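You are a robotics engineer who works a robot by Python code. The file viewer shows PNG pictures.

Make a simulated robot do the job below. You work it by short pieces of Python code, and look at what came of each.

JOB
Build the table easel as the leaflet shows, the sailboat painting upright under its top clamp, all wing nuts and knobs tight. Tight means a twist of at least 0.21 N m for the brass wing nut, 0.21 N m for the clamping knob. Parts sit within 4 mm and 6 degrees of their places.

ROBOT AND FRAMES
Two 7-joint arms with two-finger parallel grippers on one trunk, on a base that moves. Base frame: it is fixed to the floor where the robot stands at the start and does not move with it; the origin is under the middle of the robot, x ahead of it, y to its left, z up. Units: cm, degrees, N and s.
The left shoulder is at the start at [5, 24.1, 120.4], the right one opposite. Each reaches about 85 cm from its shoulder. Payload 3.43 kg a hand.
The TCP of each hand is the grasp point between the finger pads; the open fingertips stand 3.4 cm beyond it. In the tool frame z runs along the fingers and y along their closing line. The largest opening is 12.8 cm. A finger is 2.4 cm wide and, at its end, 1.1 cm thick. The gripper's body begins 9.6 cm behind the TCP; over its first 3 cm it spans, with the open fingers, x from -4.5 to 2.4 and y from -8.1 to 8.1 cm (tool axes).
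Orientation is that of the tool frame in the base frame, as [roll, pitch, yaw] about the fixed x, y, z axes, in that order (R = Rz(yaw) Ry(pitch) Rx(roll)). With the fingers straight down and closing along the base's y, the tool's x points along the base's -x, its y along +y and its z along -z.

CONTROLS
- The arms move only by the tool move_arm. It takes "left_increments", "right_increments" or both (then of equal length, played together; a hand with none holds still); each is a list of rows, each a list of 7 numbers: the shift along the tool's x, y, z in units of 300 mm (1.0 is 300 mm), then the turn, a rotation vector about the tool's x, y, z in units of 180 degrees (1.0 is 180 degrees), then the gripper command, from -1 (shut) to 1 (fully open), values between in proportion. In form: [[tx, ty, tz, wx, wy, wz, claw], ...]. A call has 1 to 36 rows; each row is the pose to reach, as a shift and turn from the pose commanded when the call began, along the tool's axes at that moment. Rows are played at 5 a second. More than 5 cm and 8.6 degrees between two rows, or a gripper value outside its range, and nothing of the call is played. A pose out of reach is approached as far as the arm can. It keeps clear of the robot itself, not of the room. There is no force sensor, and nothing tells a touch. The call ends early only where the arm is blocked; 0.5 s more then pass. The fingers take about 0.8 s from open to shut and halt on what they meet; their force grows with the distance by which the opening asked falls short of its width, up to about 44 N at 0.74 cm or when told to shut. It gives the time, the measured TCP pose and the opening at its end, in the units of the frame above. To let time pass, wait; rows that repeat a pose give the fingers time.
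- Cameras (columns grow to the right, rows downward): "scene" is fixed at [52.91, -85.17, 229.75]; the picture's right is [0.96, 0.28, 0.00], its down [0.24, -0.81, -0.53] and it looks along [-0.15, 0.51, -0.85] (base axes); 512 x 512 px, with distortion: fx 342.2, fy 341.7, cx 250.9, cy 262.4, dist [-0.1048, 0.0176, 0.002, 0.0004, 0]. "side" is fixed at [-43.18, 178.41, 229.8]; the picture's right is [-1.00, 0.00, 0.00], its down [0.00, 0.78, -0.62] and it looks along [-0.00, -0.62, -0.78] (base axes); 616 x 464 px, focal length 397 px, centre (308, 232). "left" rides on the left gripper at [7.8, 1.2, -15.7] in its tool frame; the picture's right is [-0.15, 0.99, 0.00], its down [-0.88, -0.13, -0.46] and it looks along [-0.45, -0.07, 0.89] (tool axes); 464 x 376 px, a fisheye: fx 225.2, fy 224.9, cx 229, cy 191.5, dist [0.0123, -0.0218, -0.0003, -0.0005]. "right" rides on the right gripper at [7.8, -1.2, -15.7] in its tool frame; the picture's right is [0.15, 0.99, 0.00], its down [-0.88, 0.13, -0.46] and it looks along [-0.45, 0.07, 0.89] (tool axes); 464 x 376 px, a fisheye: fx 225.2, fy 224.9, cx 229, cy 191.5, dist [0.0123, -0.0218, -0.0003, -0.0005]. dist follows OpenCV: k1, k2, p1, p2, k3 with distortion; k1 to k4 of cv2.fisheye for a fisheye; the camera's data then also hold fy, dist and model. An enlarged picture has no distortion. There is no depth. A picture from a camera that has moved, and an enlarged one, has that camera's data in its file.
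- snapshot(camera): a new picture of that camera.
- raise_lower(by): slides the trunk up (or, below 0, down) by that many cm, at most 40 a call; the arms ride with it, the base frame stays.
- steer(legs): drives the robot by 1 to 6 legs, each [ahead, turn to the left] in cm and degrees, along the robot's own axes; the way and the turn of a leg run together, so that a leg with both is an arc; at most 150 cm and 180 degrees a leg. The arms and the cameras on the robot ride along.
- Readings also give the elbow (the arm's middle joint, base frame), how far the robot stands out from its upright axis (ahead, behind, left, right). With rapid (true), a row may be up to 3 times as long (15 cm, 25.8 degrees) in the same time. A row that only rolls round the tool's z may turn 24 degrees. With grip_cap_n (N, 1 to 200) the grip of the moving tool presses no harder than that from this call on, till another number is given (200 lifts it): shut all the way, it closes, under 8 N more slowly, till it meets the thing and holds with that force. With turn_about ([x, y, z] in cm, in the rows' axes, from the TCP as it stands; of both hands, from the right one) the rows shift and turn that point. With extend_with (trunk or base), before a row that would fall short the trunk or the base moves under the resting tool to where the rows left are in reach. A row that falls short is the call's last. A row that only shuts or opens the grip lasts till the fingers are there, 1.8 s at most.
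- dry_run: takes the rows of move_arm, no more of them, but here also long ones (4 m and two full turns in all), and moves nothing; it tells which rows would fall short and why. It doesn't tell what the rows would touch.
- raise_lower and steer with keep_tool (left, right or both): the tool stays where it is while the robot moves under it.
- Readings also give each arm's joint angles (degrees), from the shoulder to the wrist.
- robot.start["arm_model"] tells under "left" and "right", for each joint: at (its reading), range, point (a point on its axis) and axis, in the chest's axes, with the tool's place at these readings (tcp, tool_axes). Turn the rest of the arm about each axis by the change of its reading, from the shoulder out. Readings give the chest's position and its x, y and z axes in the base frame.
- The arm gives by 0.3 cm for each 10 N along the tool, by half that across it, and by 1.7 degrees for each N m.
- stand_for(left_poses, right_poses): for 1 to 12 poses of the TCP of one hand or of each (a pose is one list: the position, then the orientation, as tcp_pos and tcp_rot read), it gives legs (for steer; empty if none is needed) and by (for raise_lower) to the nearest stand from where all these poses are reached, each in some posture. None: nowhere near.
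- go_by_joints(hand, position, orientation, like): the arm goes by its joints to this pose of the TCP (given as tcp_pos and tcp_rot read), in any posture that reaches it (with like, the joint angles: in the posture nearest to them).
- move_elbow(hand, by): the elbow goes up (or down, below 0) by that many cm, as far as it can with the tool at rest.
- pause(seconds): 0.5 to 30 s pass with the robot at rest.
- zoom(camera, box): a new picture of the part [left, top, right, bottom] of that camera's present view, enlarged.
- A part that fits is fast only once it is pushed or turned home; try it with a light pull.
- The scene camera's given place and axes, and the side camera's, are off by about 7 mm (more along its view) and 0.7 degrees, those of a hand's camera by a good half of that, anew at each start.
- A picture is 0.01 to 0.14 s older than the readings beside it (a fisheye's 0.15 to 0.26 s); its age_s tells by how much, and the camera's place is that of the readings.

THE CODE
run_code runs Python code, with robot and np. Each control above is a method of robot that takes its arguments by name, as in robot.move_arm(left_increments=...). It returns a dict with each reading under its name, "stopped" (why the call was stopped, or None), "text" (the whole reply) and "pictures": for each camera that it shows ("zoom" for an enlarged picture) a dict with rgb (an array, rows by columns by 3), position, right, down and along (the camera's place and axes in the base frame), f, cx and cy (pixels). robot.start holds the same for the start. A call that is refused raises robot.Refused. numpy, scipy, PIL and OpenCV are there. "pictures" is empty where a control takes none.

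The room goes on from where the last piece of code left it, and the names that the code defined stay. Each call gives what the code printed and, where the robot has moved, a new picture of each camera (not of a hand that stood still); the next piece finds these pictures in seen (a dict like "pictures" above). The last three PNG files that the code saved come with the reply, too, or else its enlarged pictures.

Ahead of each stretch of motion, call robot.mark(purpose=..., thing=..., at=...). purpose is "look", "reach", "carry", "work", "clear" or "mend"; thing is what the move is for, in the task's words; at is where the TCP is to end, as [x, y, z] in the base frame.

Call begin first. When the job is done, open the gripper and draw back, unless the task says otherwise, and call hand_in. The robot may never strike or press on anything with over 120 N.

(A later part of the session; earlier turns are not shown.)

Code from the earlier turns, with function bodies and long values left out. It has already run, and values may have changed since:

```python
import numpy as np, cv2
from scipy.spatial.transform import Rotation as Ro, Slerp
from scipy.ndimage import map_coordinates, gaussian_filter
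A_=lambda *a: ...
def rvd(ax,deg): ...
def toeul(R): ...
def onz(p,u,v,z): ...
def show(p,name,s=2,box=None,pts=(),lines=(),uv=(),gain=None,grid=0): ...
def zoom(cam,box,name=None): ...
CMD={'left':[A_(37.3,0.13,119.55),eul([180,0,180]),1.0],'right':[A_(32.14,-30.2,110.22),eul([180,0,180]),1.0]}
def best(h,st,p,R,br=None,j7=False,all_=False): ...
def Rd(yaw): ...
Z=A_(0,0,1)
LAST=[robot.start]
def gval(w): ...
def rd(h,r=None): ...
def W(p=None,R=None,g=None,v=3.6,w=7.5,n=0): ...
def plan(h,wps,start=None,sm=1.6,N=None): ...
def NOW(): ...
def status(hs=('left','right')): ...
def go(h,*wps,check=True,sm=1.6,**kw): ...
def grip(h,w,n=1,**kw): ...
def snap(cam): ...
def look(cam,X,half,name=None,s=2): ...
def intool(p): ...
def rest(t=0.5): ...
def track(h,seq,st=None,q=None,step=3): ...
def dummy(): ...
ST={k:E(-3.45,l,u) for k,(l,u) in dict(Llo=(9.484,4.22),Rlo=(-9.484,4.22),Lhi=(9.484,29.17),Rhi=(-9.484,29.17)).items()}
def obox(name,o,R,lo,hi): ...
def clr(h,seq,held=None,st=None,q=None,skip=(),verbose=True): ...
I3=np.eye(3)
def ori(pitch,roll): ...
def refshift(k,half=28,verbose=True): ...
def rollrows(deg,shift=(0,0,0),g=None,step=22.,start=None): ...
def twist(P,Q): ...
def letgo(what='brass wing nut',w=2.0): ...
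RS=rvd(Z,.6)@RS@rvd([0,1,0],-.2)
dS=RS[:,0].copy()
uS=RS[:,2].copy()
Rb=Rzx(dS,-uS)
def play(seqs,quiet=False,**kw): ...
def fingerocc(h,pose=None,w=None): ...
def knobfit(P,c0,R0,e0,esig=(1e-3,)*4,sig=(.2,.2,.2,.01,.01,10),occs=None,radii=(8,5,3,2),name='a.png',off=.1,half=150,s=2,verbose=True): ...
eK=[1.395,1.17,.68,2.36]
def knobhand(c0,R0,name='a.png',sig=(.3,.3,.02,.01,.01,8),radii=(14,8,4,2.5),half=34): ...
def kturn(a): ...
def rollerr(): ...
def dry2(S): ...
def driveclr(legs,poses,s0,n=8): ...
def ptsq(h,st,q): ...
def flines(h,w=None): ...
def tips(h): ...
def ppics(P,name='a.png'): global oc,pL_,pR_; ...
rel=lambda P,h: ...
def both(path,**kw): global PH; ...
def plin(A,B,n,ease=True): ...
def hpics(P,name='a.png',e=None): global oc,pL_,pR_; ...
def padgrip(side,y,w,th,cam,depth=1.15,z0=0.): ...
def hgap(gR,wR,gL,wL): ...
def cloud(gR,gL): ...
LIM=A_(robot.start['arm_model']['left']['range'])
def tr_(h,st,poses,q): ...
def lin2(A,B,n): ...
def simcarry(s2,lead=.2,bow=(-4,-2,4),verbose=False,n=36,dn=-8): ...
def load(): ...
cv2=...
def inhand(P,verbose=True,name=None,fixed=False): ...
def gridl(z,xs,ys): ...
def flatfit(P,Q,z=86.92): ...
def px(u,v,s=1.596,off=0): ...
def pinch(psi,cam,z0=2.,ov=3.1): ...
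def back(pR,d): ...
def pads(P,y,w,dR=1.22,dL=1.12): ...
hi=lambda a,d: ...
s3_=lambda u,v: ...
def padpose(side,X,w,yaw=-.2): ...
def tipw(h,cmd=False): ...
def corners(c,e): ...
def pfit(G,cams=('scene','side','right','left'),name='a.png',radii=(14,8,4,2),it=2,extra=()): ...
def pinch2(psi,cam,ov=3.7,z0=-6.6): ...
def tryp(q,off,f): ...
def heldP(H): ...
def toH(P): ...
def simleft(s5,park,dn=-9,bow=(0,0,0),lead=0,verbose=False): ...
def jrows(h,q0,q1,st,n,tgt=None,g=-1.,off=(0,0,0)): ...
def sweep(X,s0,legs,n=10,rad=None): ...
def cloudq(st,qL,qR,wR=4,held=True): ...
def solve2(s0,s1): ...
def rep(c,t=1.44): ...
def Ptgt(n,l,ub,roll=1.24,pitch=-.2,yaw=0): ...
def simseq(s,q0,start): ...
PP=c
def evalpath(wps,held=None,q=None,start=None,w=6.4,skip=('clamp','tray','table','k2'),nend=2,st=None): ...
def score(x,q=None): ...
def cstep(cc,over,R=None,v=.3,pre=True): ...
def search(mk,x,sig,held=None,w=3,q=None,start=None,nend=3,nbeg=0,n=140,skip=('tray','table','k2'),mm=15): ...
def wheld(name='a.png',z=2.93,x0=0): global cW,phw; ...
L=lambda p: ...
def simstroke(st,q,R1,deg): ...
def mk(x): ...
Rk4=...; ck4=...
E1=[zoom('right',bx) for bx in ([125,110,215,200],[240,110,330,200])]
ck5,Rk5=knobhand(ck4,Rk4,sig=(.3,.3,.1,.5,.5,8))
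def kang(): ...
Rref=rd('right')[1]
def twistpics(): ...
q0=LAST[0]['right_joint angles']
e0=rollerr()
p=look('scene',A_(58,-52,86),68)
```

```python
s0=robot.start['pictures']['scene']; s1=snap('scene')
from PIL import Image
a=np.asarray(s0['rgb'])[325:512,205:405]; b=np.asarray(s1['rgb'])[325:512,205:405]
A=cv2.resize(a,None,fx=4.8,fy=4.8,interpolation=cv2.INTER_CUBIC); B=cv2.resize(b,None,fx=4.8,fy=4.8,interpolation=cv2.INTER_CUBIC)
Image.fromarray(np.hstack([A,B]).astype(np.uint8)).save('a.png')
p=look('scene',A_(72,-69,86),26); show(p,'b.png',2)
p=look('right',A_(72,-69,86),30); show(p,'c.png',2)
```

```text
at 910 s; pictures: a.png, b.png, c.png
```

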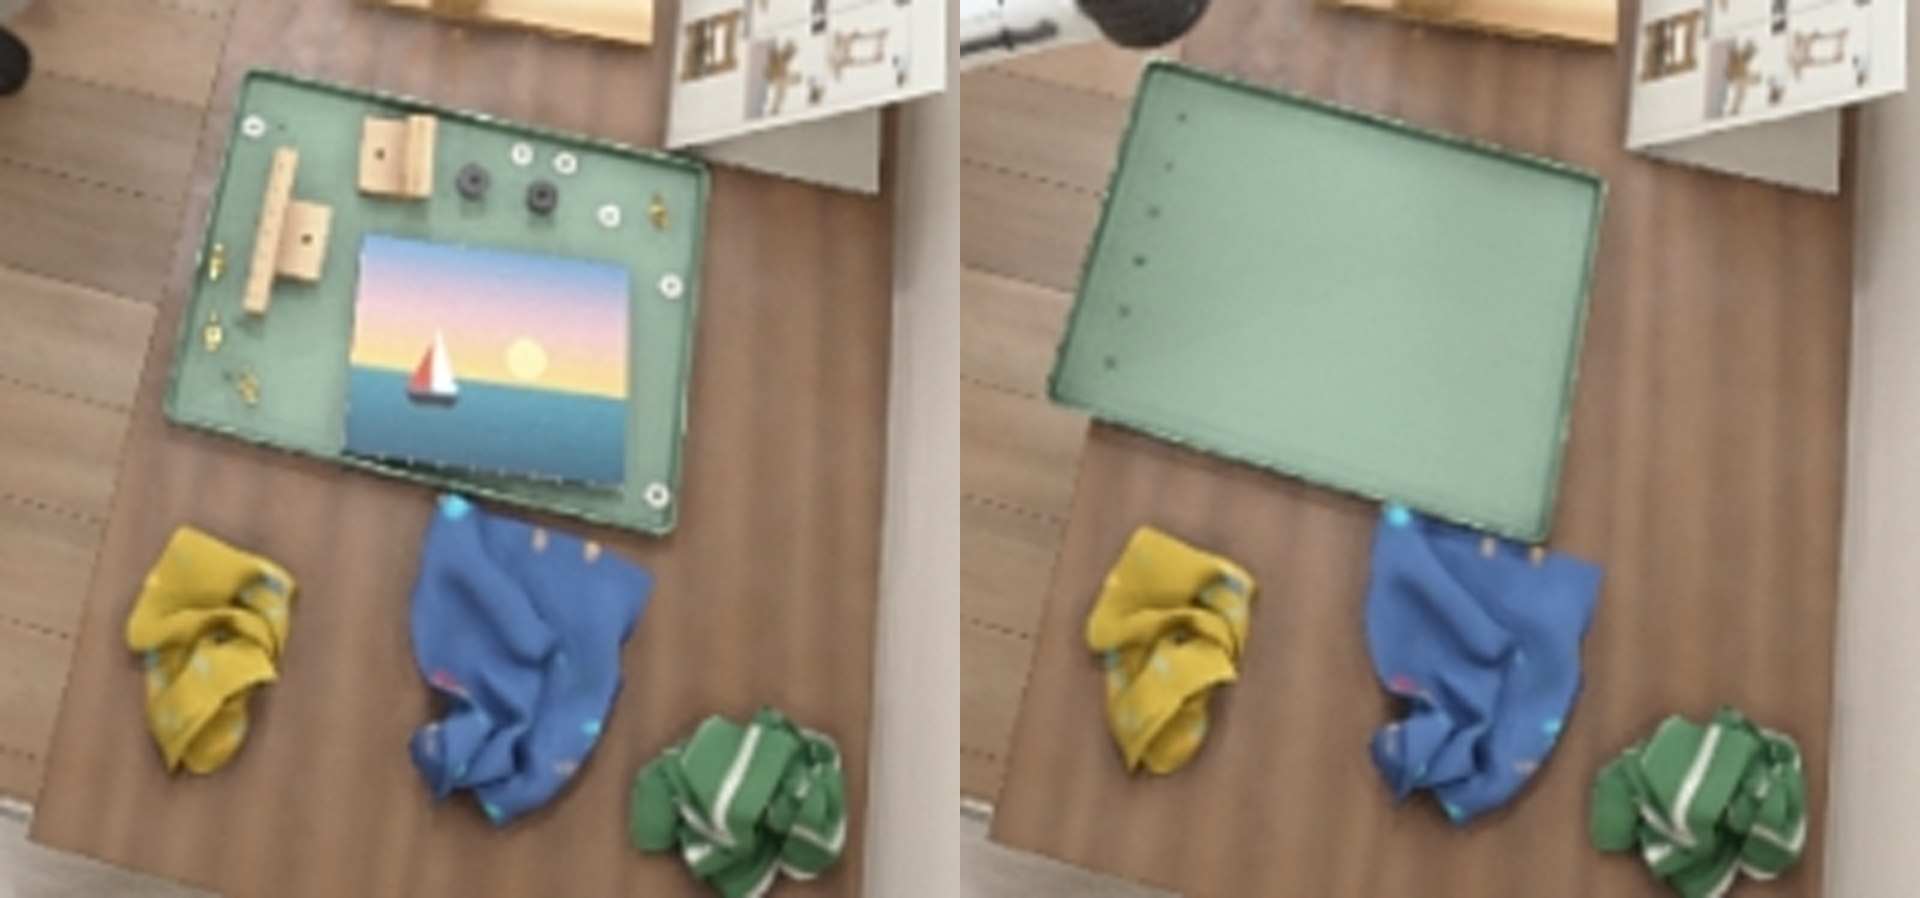

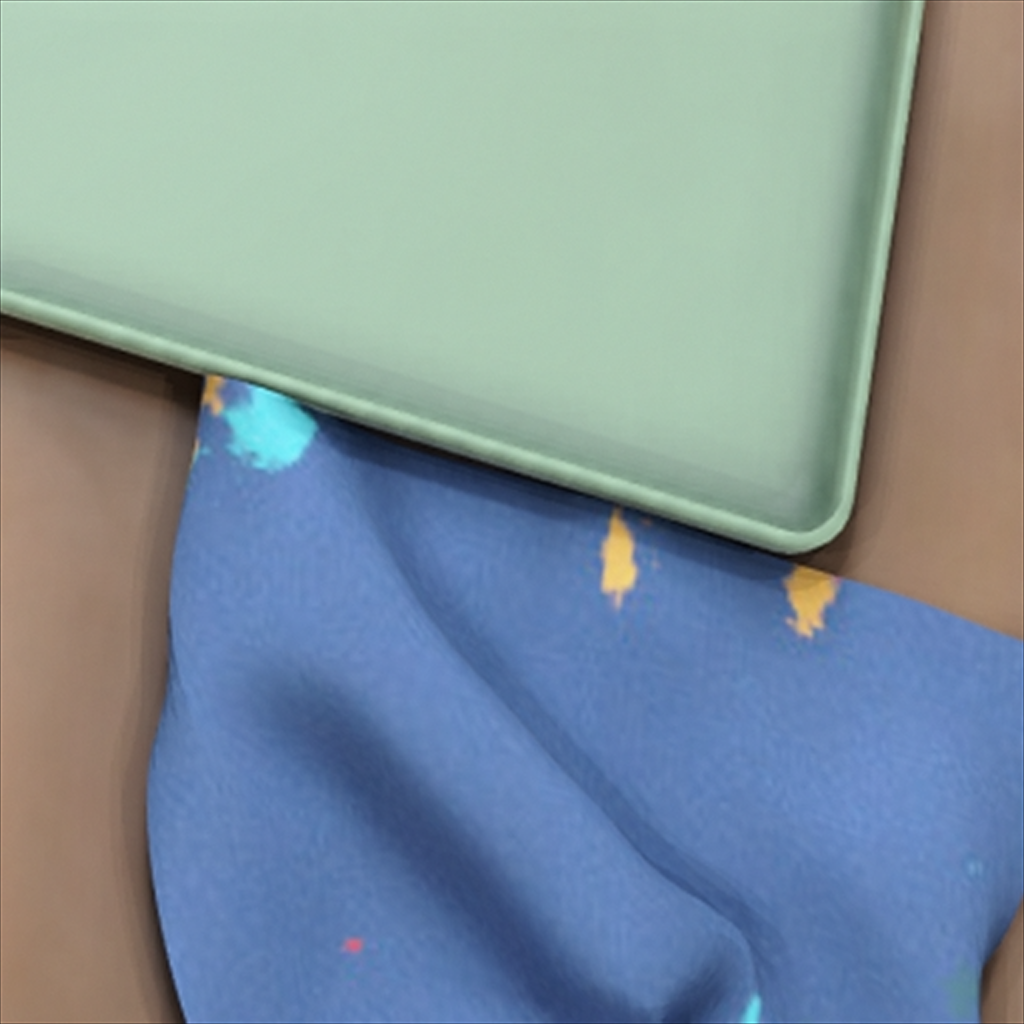

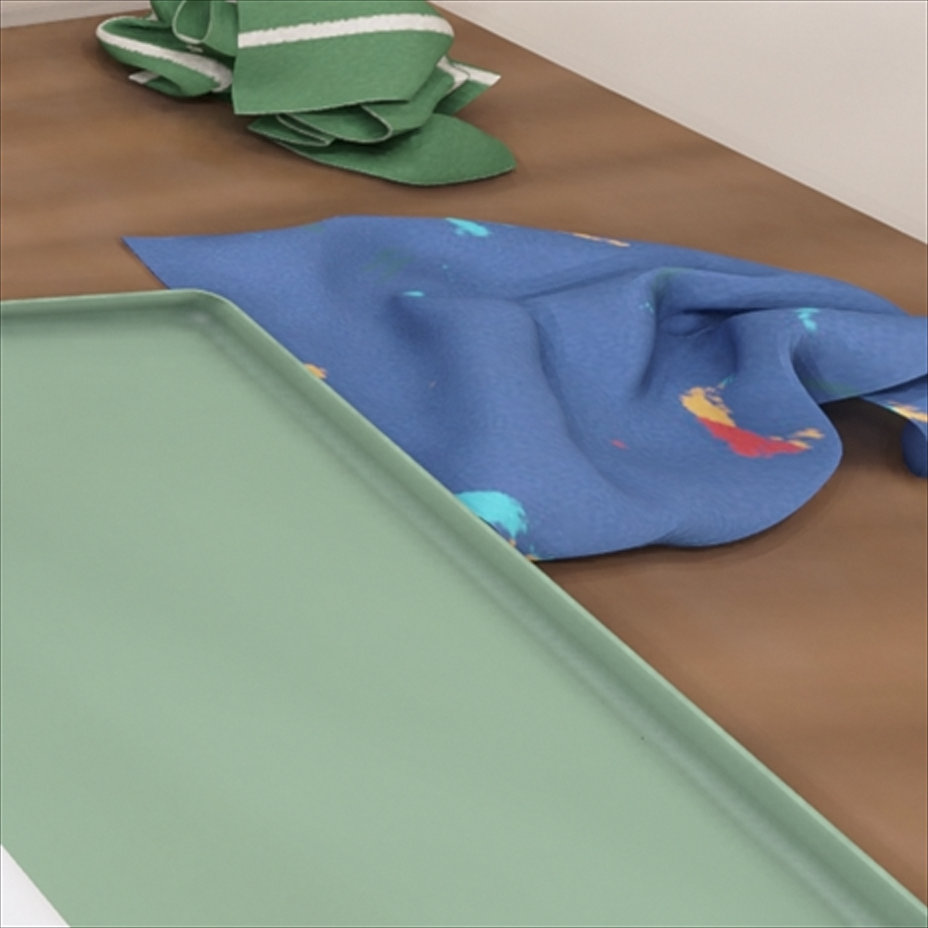

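```python
p=look('scene',A_(58,-52,86),68)
now={k:onz(p,u/2,v/2,z).round(2) for k,(u,v,z) in dict(nl=(221,156,87),nr=(67,689,87),fl=(917,343,87),fr=(838,923,87),nmid=(147,415,87),leaf=(947,302,85),leaf2=(1020,320,85)).items()}; print(now)
sp=snap('scene')
st0={k:onz(sp,205+u/4.8,325+v/4.8,87).round(2) for k,(u,v) in dict(nl=(244,66),nr=(162,421),fl=(712,166),fr=(673,537)).items()}; print(st0)
print({k:onz(sp,205+(u-960)/4.8,325+v/4.8,87).round(2) for k,(u,v) in dict(nl=(1145,57),nr=(1045,403),fl=(1608,181),fr=(1552,546)).items()})
print(toeul(CMD['right'][1]), np.degrees(Ro.from_matrix(Rb.T@CMD['right'][1]).as_rotvec()))
for lean in (0,10,20):
  for yaw in (0,180):
    Rp=rvd([0,1,0],-lean)@Rd(yaw); tip=A_(35,-52.7,85.8)
    for dx in (0,6):
        b=best('right',NOW(),tip+[dx,0,0]-Rp[:,2]*3.4,Rp,j7=True); print(lean,yaw,dx,None if b is None else (round(b[0]),np.round(b[1])))
```

```text
{'nl': array([ 36.95, -37.42,  87.  ]), 'nr': array([ 37.23, -68.21,  87.  ]), 'fl': array([ 78.89, -37.38,  87.  ]), 'fr': array([ 78.92, -68.21,  87.  ]), 'nmid': array([ 37.14, -53.24,  87.  ]), 'leaf': array([ 80.65, -33.81,  85.  ]), 'leaf2': array([ 84.94, -33.72,  85.  ])}
{'nl': array([ 42.21, -36.74,  87.  ]), 'nr': array([ 43.52, -66.85,  87.  ]), 'fl': array([ 83.6, -34.5,  87. ]), 'fr': array([ 83.99, -64.22,  87.  ])}
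{'nl': array([ 36.9 , -37.36,  87.  ]), 'nr': array([ 37.17, -67.22,  87.  ]), 'fl': array([ 78.43, -37.29,  87.  ]), 'fr': array([ 78.04, -66.52,  87.  ])}
[-124.024  -66.865  -52.472] [   0.     0.  -160.5]
0 0 0 (4, np.float64(60.0))
0 0 6 (15, np.float64(80.0))
0 180 0 (4, np.float64(60.0))
0 180 6 (15, np.float64(80.0))
10 0 0 (-5, np.float64(-140.0))
10 0 6 (6, np.float64(60.0))
10 180 0 (-5, np.float64(-140.0))
10 180 6 (6, np.float64(60.0))
20 0 0 (-11, np.float64(-140.0))
20 0 6 (-1, np.float64(40.0))
20 180 0 (-11, np.float64(-140.0))
20 180 6 (-1, np.float64(40.0))
at 910 s; pictures: 2875_zoom.png
```

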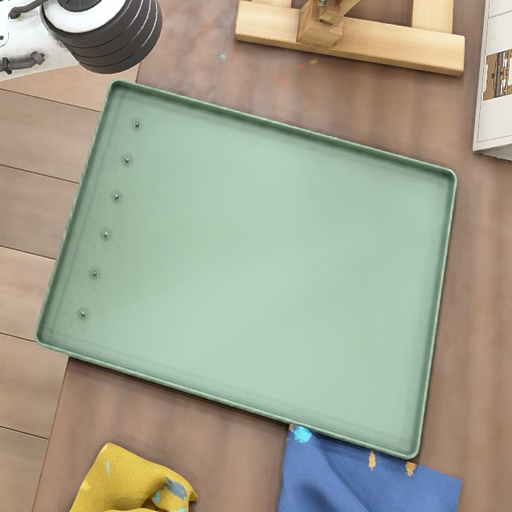

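```python
lean=12
def pushpose(x,y,yaw,z=85.9):
    R=rvd(Z,yaw)@rvd([0,1,0],lean)@Rd(180); return A_(x,y,z)-R[:,2]*3.4,R
pa,Ra=pushpose(34.5,-52.8,.5); pb,Rb_=pushpose(40.9,-52.2,1.5); print(pa,Ra.round(2))
for sx in (1,-1): print('tip corners',(pa+Ra@A_(sx*1.2,5,3.4)).round(2))
p0,R0,g0=CMD['right']
obox('knobOn',ST['Chi'],RS,[-1.15,-1.4,-1.4],[1.2,1.4,1.4])
def mk(x): return [W(p0-dS*3,v=2),W(A_(*x[:3]),ori(x[3],x[4]),g=gval(9)),W(pa+[0.3,0,x[5]],Ra),W(pa+[0,0,2.5],v=2.5),W(pa,v=1.3)]
x=search(mk,A_(47,-28,116,.5,-168,9),A_(2,2,2,.06,5,1),w=9,nbeg=4,nend=0,n=150,mm=10,skip=('table',))
S=plan('right',mk(x)); T,_=clr('right',S,skip=('table',)); print(dry2({'right':S}))
```

```text
[ 35.207 -52.794  89.226] [[ 0.98  0.01 -0.21]
 [ 0.01 -1.   -0.  ]
 [-0.21  0.   -0.98]]
tip corners [ 35.72 -57.79  85.65]
tip corners [ 33.37 -57.81  86.15]
first (np.float64(2.3858090683667363), 22, array([56., 41., 40., 11., 63., 10., 69.]), 0.6, array([  84.,   89., -104.,  130.,   89.,  -78., -103.,    0.]))
[  50.56  -28.66  110.38    0.51 -162.08    3.79] (np.float64(3.185809068366737), 20, array([57., 41., 40., 11., 71., 13., 69.]), 0.6, array([  87.,   89., -106.,  130.,   89.,  -78., -103.,    0.]))
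0 [ 56.  -15.7 122.9] [ 113   18 -107   92   36  -98  -59] m 17 e0.0 fing 0.4 knobOn;
1 [ 54.5 -16.1 122.9] [ 113   18 -106   94   38 -100  -58] m 14 e0.0 fing 1.3 knobOn;
2 [ 53.4 -17.7 121.6] [ 113   20 -104   99   41 -102  -58] m 13 e0.0 fing 2.0 knobOn;
3 [ 52.7 -20.1 119.1] [ 112   25 -102  103   47 -102  -58] m 13 e0.0 fing 2.5 knobOn;
4 [ 52.1 -22.6 116.6] [ 111   30 -100  107   52 -101  -59] m 13 e0.0 fing 3.9 clampOn;
5 [ 51.5 -25.1 114.1] [ 110   35  -98  110   57 -100  -60] m 14 e0.0 fing 4.8 paint;
6 [ 50.8 -27.5 111.6] [108  40 -96 113  62 -99 -61] m 16 e0.0 fing 5.0 paint;
7 [ 49.6 -30.1 109.4] [107  45 -95 116  67 -97 -63] m 17 e0.0 fing 5.9 paint;
8 [ 48.1 -32.7 107.5] [105  51 -95 120  71 -96 -65] m 19 e0.0 
9 [ 46.4 -35.3 105.6] [104  56 -94 124  75 -94 -68] m 19 e0.0 
10 [ 44.8 -37.9 103.8] [103  62 -94 127  79 -92 -71] m 16 e0.0 
11 [ 43.2 -40.5 101.9] [101  67 -95 129  82 -90 -75] m 14 e0.0 
12 [ 41.6 -43.1 100. ] [ 99  73 -95 131  86 -89 -80] m 12 e0.0 
13 [ 39.9 -45.7  98.1] [ 98  78 -97 132  88 -87 -86] m 11 e0.0 
14 [ 38.3 -48.3  96.3] [ 95  83 -98 133  91 -86 -92] m 11 e0.0 fing 5.6 tray;
15 [ 36.7 -50.9  94.4] [  93   87 -101  132   93  -85  -98] m 11 e0.0 fing 3.7 tray;
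16 [ 35.5 -52.5  92.4] [  91   90 -103  132   93  -83 -102] m 12 e0.0 fing 1.8 tray;
17 [ 35.2 -52.8  90.8] [  89   89 -105  131   91  -80 -103] m 12 e0.0 fing 0.9 tray;
18 [ 35.2 -52.8  89.7] [  87   89 -106  131   90  -79 -103] m 13 e0.0 fing 0.7 tray;
19 [ 35.2 -52.8  89.2] [  87   89 -106  130   89  -78 -103] m 13 e0.0 fing 0.6 tray;
every row is in reach
at 910 s; pictures: scene, side
```

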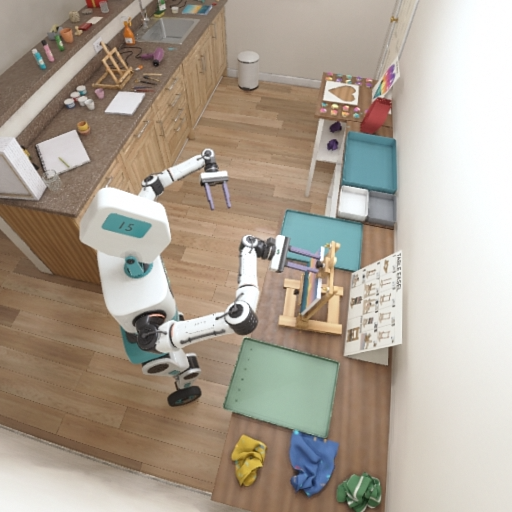

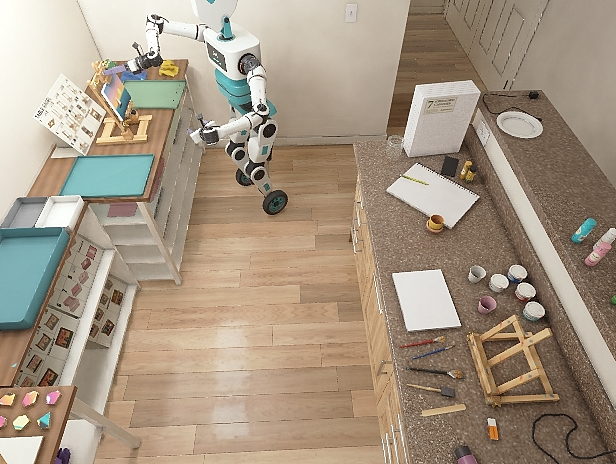

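```python
wps=[W(p0-dS*4.2,v=2),W(A_(48,-28,113),ori(.5,-165),g=gval(9)),W(pa+[0,0,6],Ra),W(pa+[0,0,2.2],v=2.5),W(pa,v=1.3)]
S=plan('right',wps); T,D=clr('right',S,skip=('table',),verbose=False)
print([ (round(float(min(v[0] for v in d_.values())),1)) for d_ in D], np.minimum(T[:,:7]-LIM[:,0],LIM[:,1]-T[:,:7]).min(0).round(0)); print(dry2({'right':S}))
assert min(min(v[0] for v in d_.values()) for d_ in D[3:-4])>2.8
robot.mark(purpose='mend',thing='tray',at=pa.round(1).tolist())
play({'right':S}); rest()
p=look('right',A_(37,-52.8,86.5),70); show(p,'a.png',2)
p=look('side',A_(38,-52.8,87),16); show(p,'b.png',1.6)
```

```text
[0.4, 1.4, 2.9, 3.6, 4.2, 6.0, 7.3, 8.0, 9.0, 10.2, 11.6, 13.4, 13.2, 11.5, 9.8, 8.0, 6.1, 4.1, 2.1, 0.9, 0.7, 0.6] [56. 40. 40. 10. 68. 11. 69.]
every row is in reach
right t 914.3 pos [ 35.09 -52.59  89.1 ] err(tool) [-0.086 -0.205  0.147] [-0.14 -0.1   0.29] w 9.03 q [  83   88 -102  130   89  -78 -102] chest z 120.96
at 915 s; pictures: scene, right, side, a.png, b.png
```

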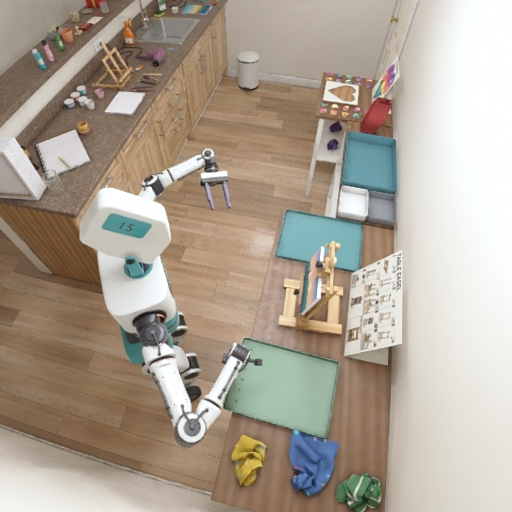

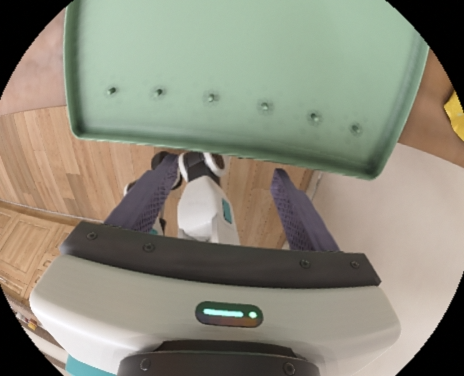

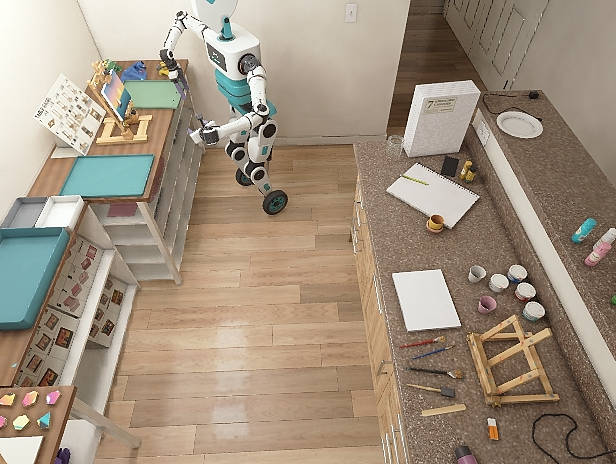

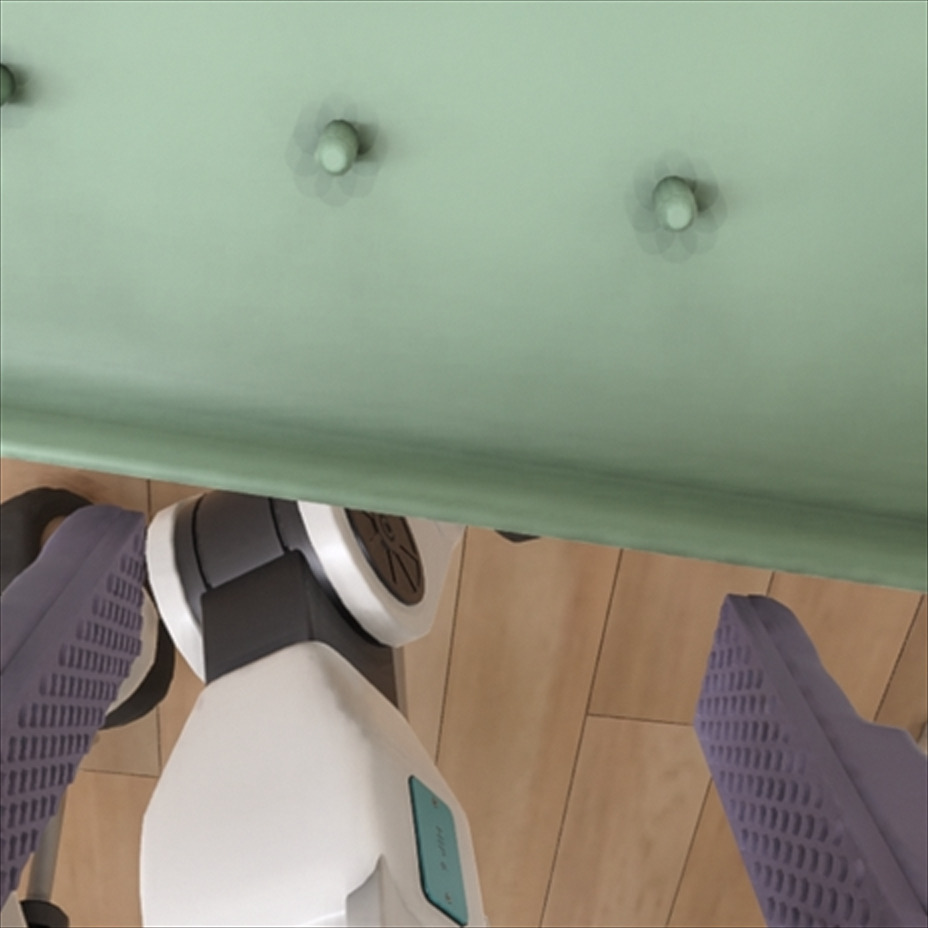

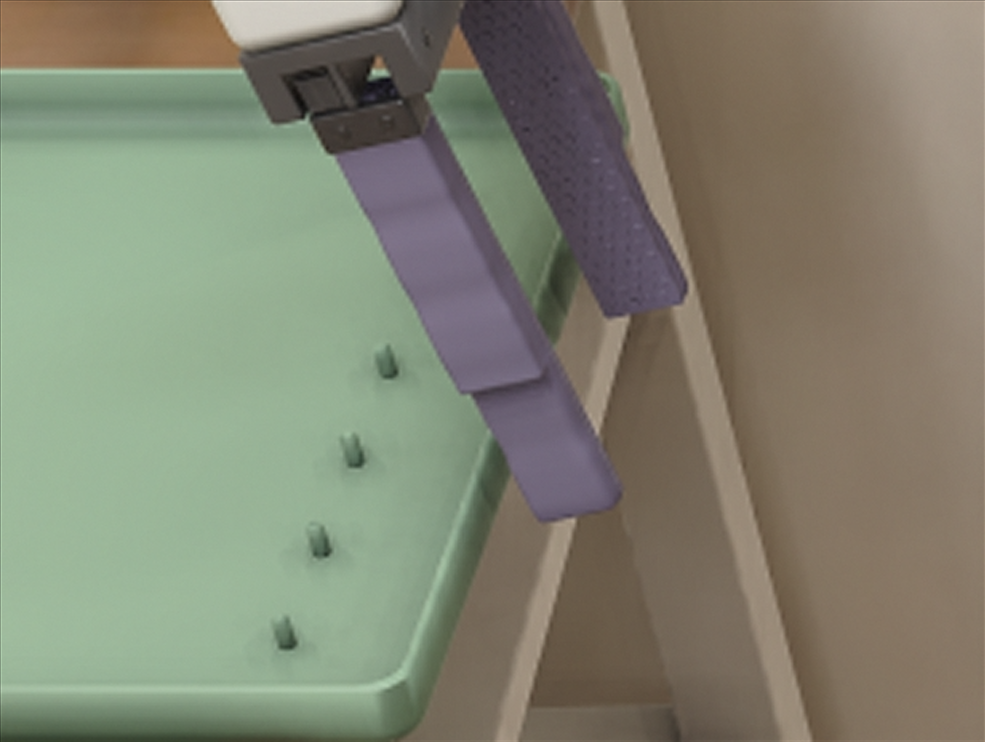

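```python
pb2=pb+[0,.1,.2]
robot.mark(purpose='mend',thing='tray',at=pb2.round(1).tolist())
go('right',W(pa+[1.2,.1,.2],v=.6),W(pb2,Rb_,v=.8),sm=1); rest()
s1=snap('scene'); b=np.asarray(s1['rgb'])[325:512,205:405]
B=cv2.resize(b,None,fx=4.8,fy=4.8,interpolation=cv2.INTER_CUBIC)
Image.fromarray(np.hstack([A,B]).astype(np.uint8)).save('a.png')
p=look('scene',A_(63,-51,86),70); show(p,'b.png',2); refshift('Ctop')
```

```text
right t 917.2 pos [ 41.49 -52.14  89.53] err(tool) [-0.137  0.055 -0.077] [-0.2  -0.    0.49] w 9.03 q [  83   83 -100  117   93  -80 -112] chest z 121.17
Ctop shift (n,l,u) [-0.022 -0.009  0.006] [0.99, 0.98] 0.1
at 918 s; pictures: scene, right, side, a.png, b.png
```

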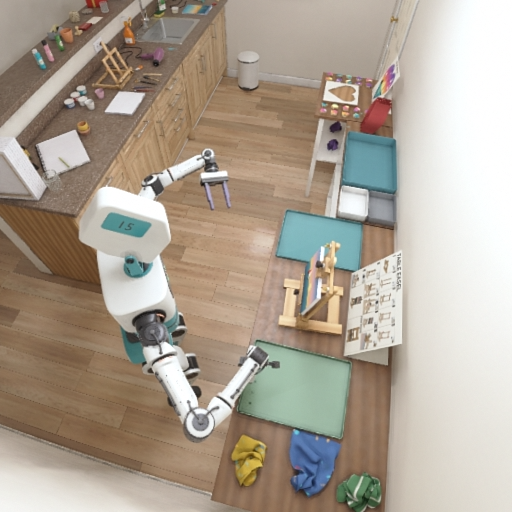

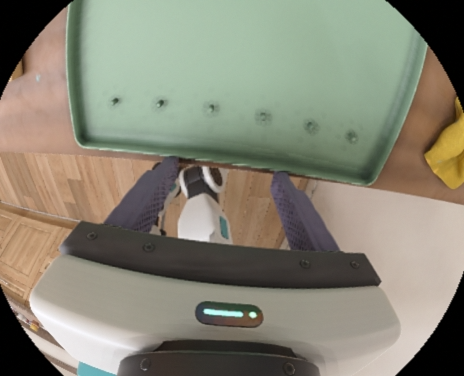

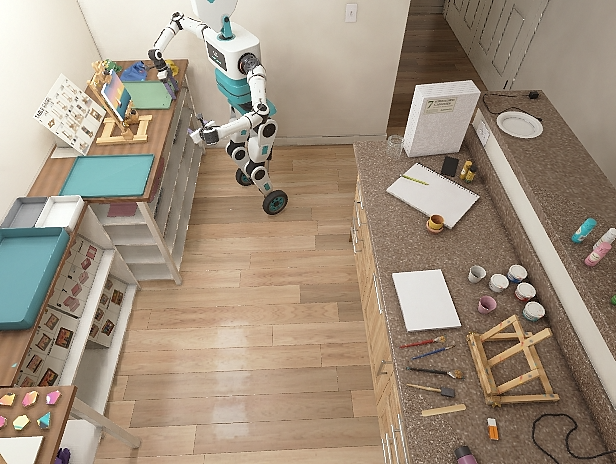

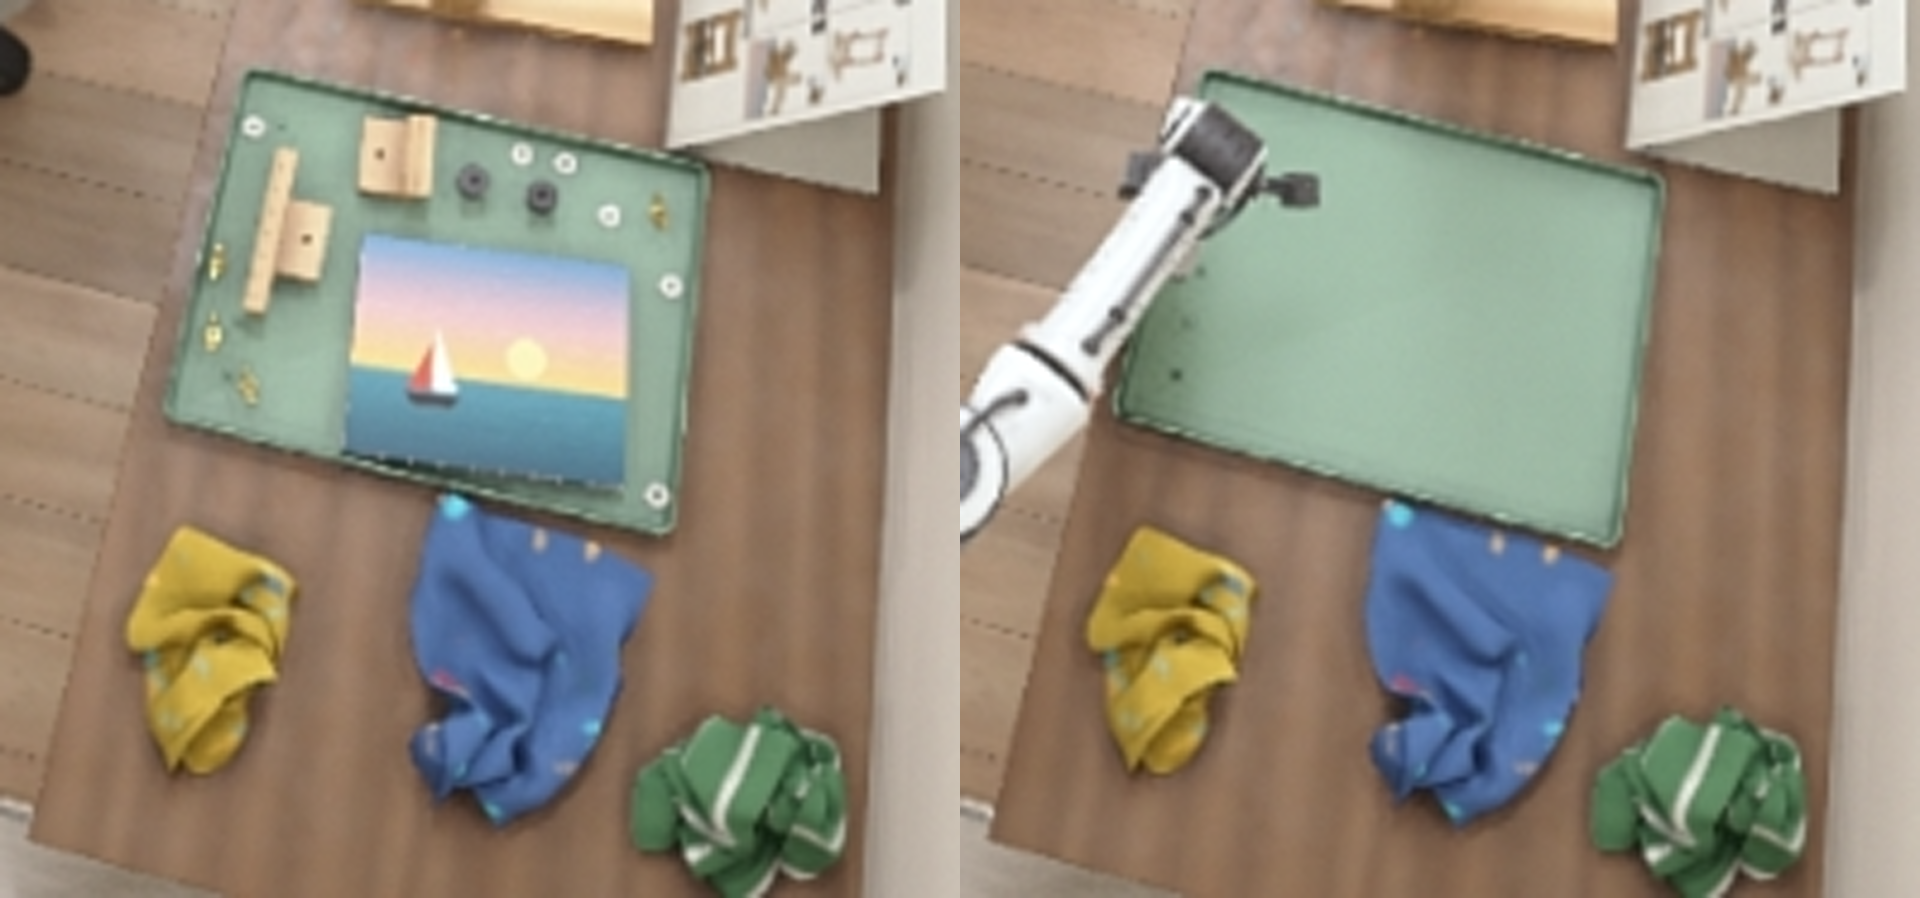

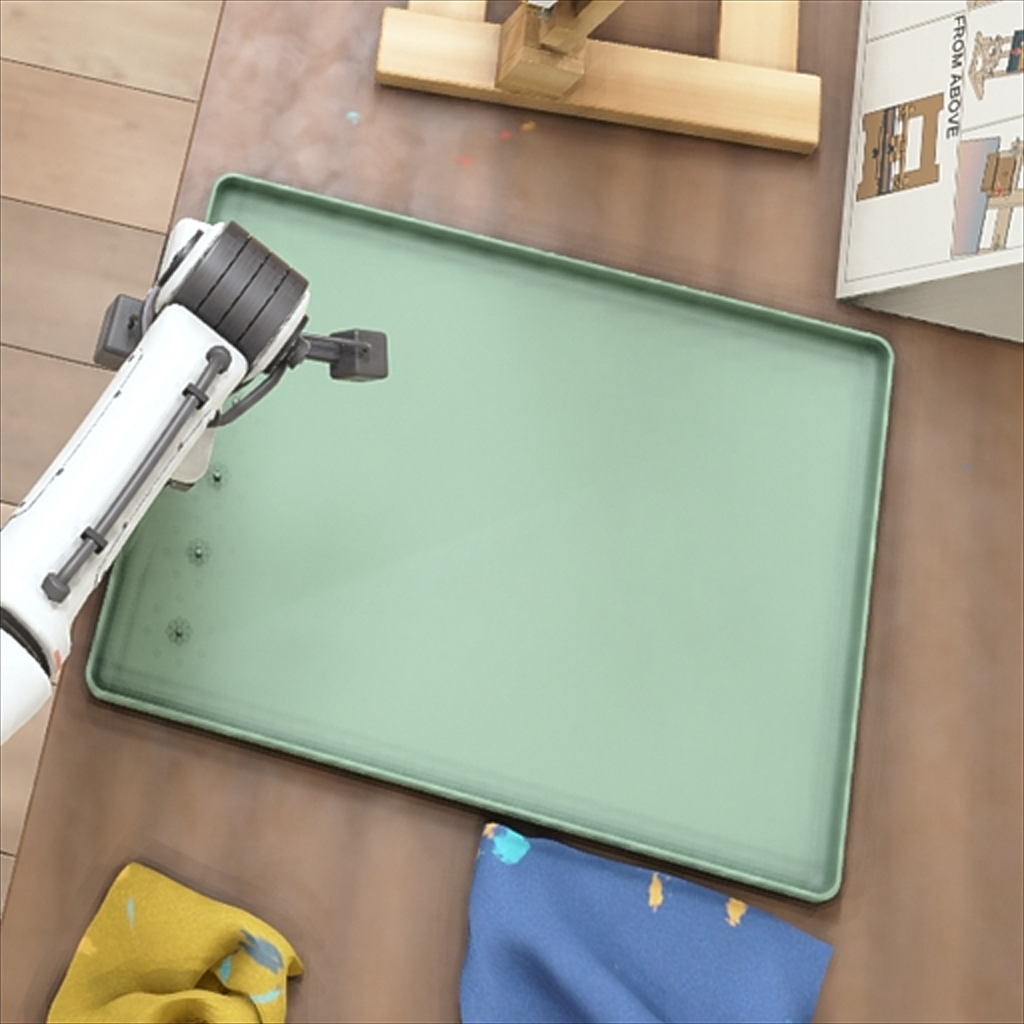

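```python
p0,R0,g0=CMD['right']; pe=p0+[-1.5,0,13]
S=plan('right',[W(p0+[-1.2,0,.6],v=1.2),W(pe,g=1.)],sm=1); T=track('right',S); print(np.minimum(T[:,:7]-LIM[:,0],LIM[:,1]-T[:,:7]).min(0).round(0),dry2({'right':S}))
robot.mark(purpose='clear',thing='tray',at=pe.round(1).tolist())
play({'right':S}); rest(1.0)
c=pfit(PP,cams=('scene','side'),name=None); rep(c,1.44); refshift('Ctop')
p=look('left',ST['Clo']+uS*12,60); show(p,'a.png',2.4)
p=look('side',ST['Clo']+uS*10,40); show(p,'b.png',2)
p=look('scene',ST['Clo']+uS*10,55); show(p,'c.png',2)
```

```text
[74. 61. 48. 22. 58. 14. 60.] every row is in reach
right t 919.5 pos [ 39.98 -52.24 102.59] err(tool) [-0.162  0.155 -0.134] [0.06 0.1  0.29] w 12.81 q [  94   86  -85  122  106 -101 -106] chest z 121.17
face centre (n l u) [ 1.56  0.01 12.05] turn [ 1.18  0.11 -0.02] back corners [[2.99, 11.62, 3.39], [2.98, -11.23, 2.92], [3.02, 11.26, 21.17], [3.02, -11.6, 20.7]]
Ctop shift (n,l,u) [-0.022 -0.009  0.007] [0.99, 0.98] 0.1
at 921 s; pictures: scene, right, side, a.png, b.png, c.png
```

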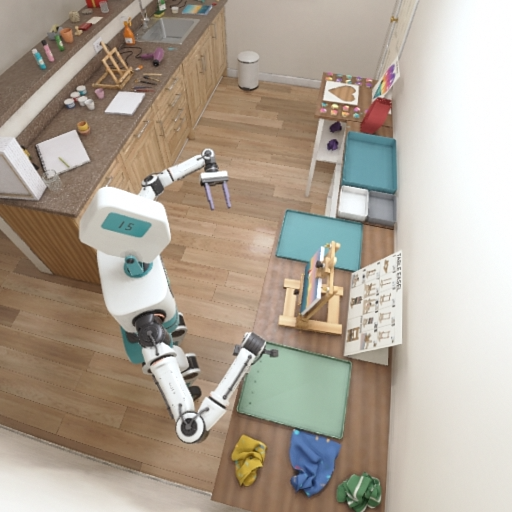

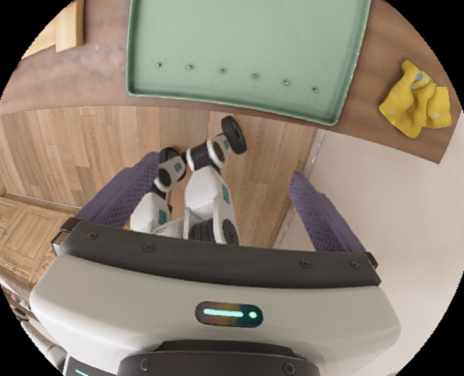

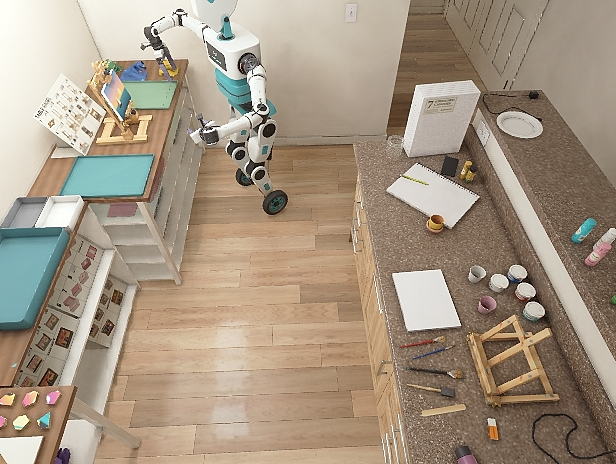

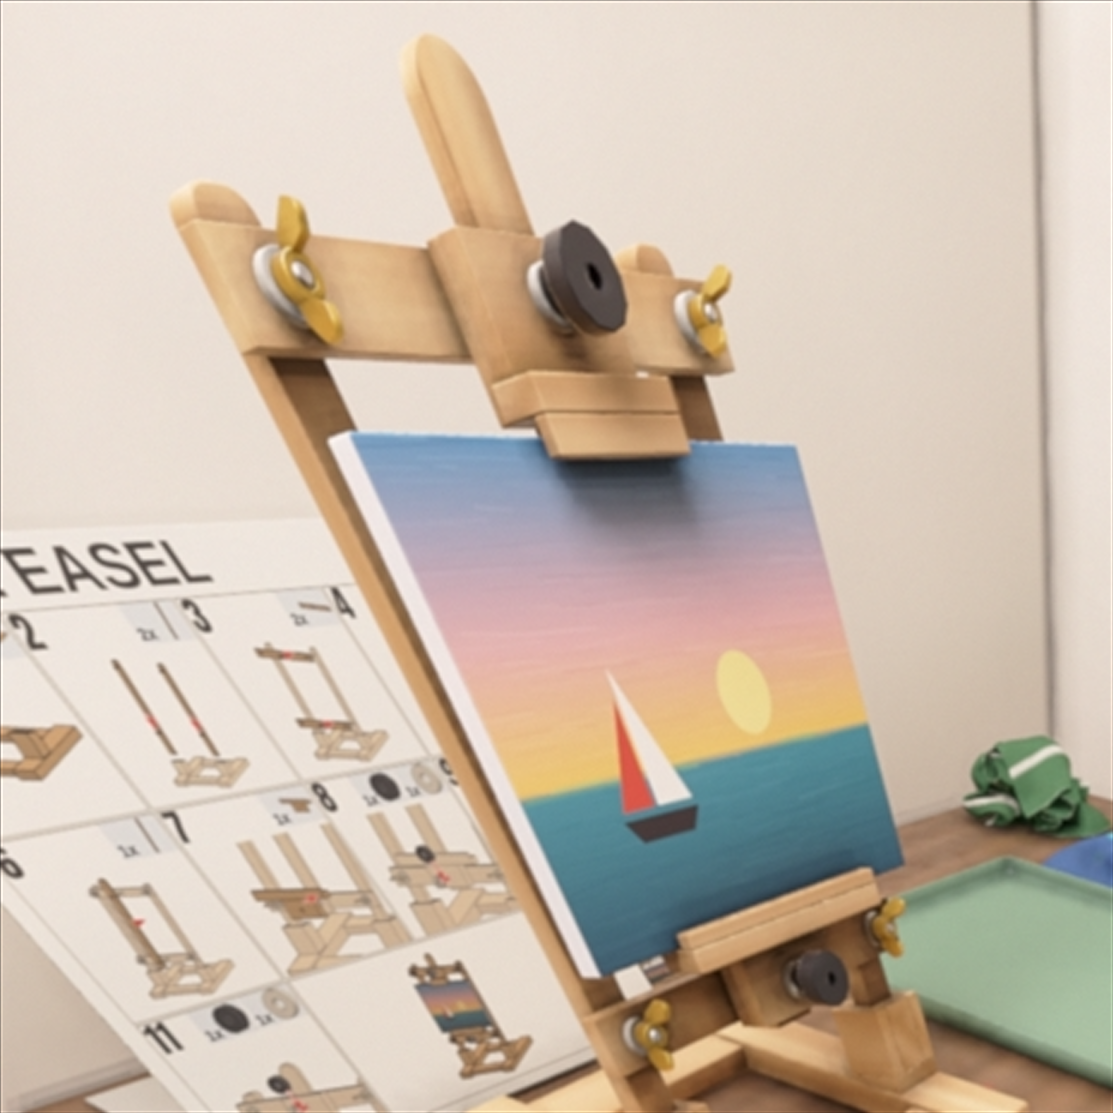

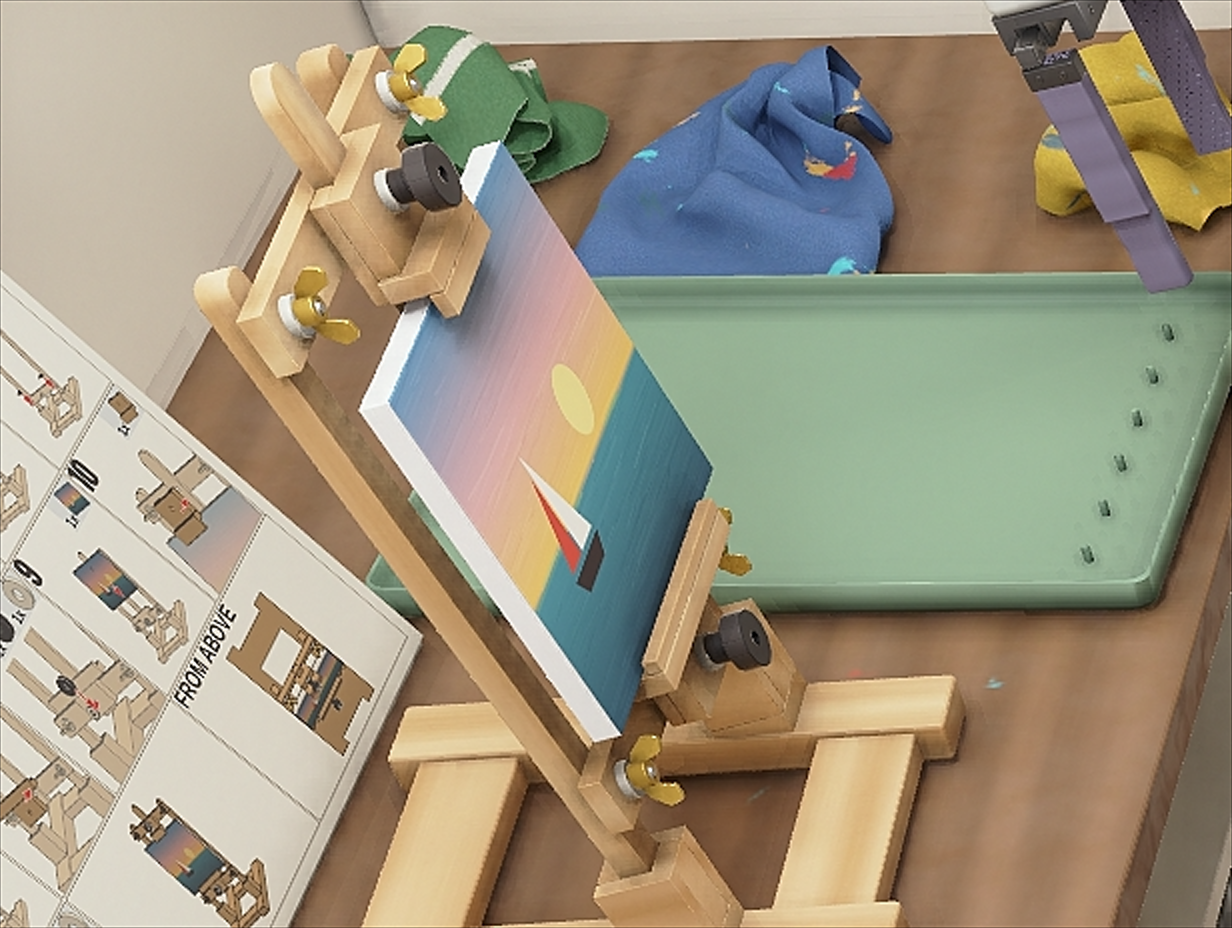

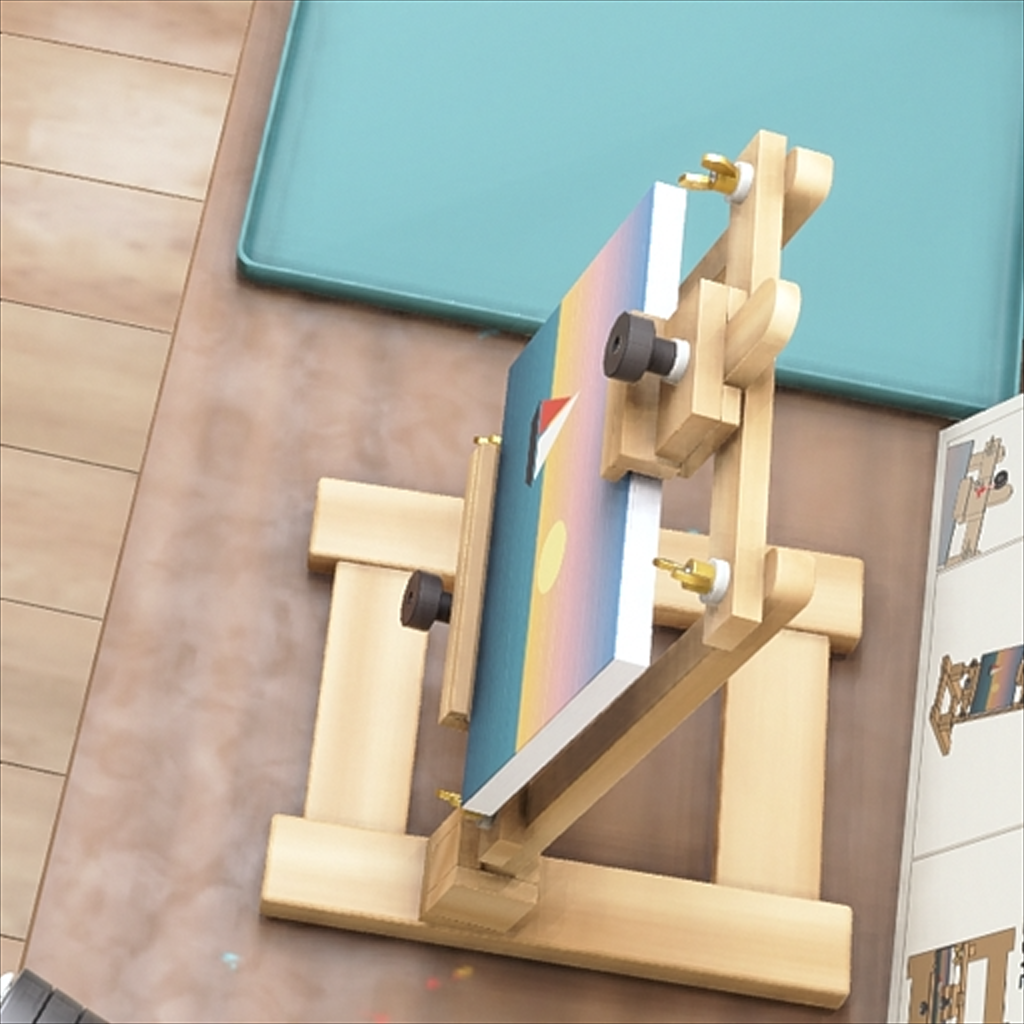

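```python
out=[]
for cam,(y0,y1,x0,x1),f in (('scene',(40,512,190,420),2.6),('side',(40,464,0,260),2.6)):
    a=np.asarray(robot.start['pictures'][cam]['rgb'])[y0:y1,x0:x1]; b=np.asarray(snap(cam)['rgb'])[y0:y1,x0:x1]
    d=np.clip(np.abs(gaussian_filter(a.astype(float)/a.mean()-b.astype(float)/b.mean(),(.7,.7,0)))*500,0,255)
    im=cv2.resize(np.hstack([a,b,d]).astype(np.uint8),None,fx=f*.95,fy=f*.95,interpolation=cv2.INTER_CUBIC)
    Image.fromarray(im).save('a.png' if cam=='scene' else 'b.png')
status()
```

```text
left t 920.5 pos [ 10.42  14.59 109.52] err(tool) [ 0.005 -0.02   0.026] [-0.19 -0.02  0.04] w 6.96 q [ 62  62 -48  60 -41 106 -74] chest z 121.17
right t 920.5 pos [ 39.98 -52.22 102.56] err(tool) [-0.155  0.135 -0.104] [-0.04  0.1   0.29] w 12.81 q [  94   86  -85  122  106 -101 -106] chest z 121.17
at 921 s; pictures: a.png, b.png
```

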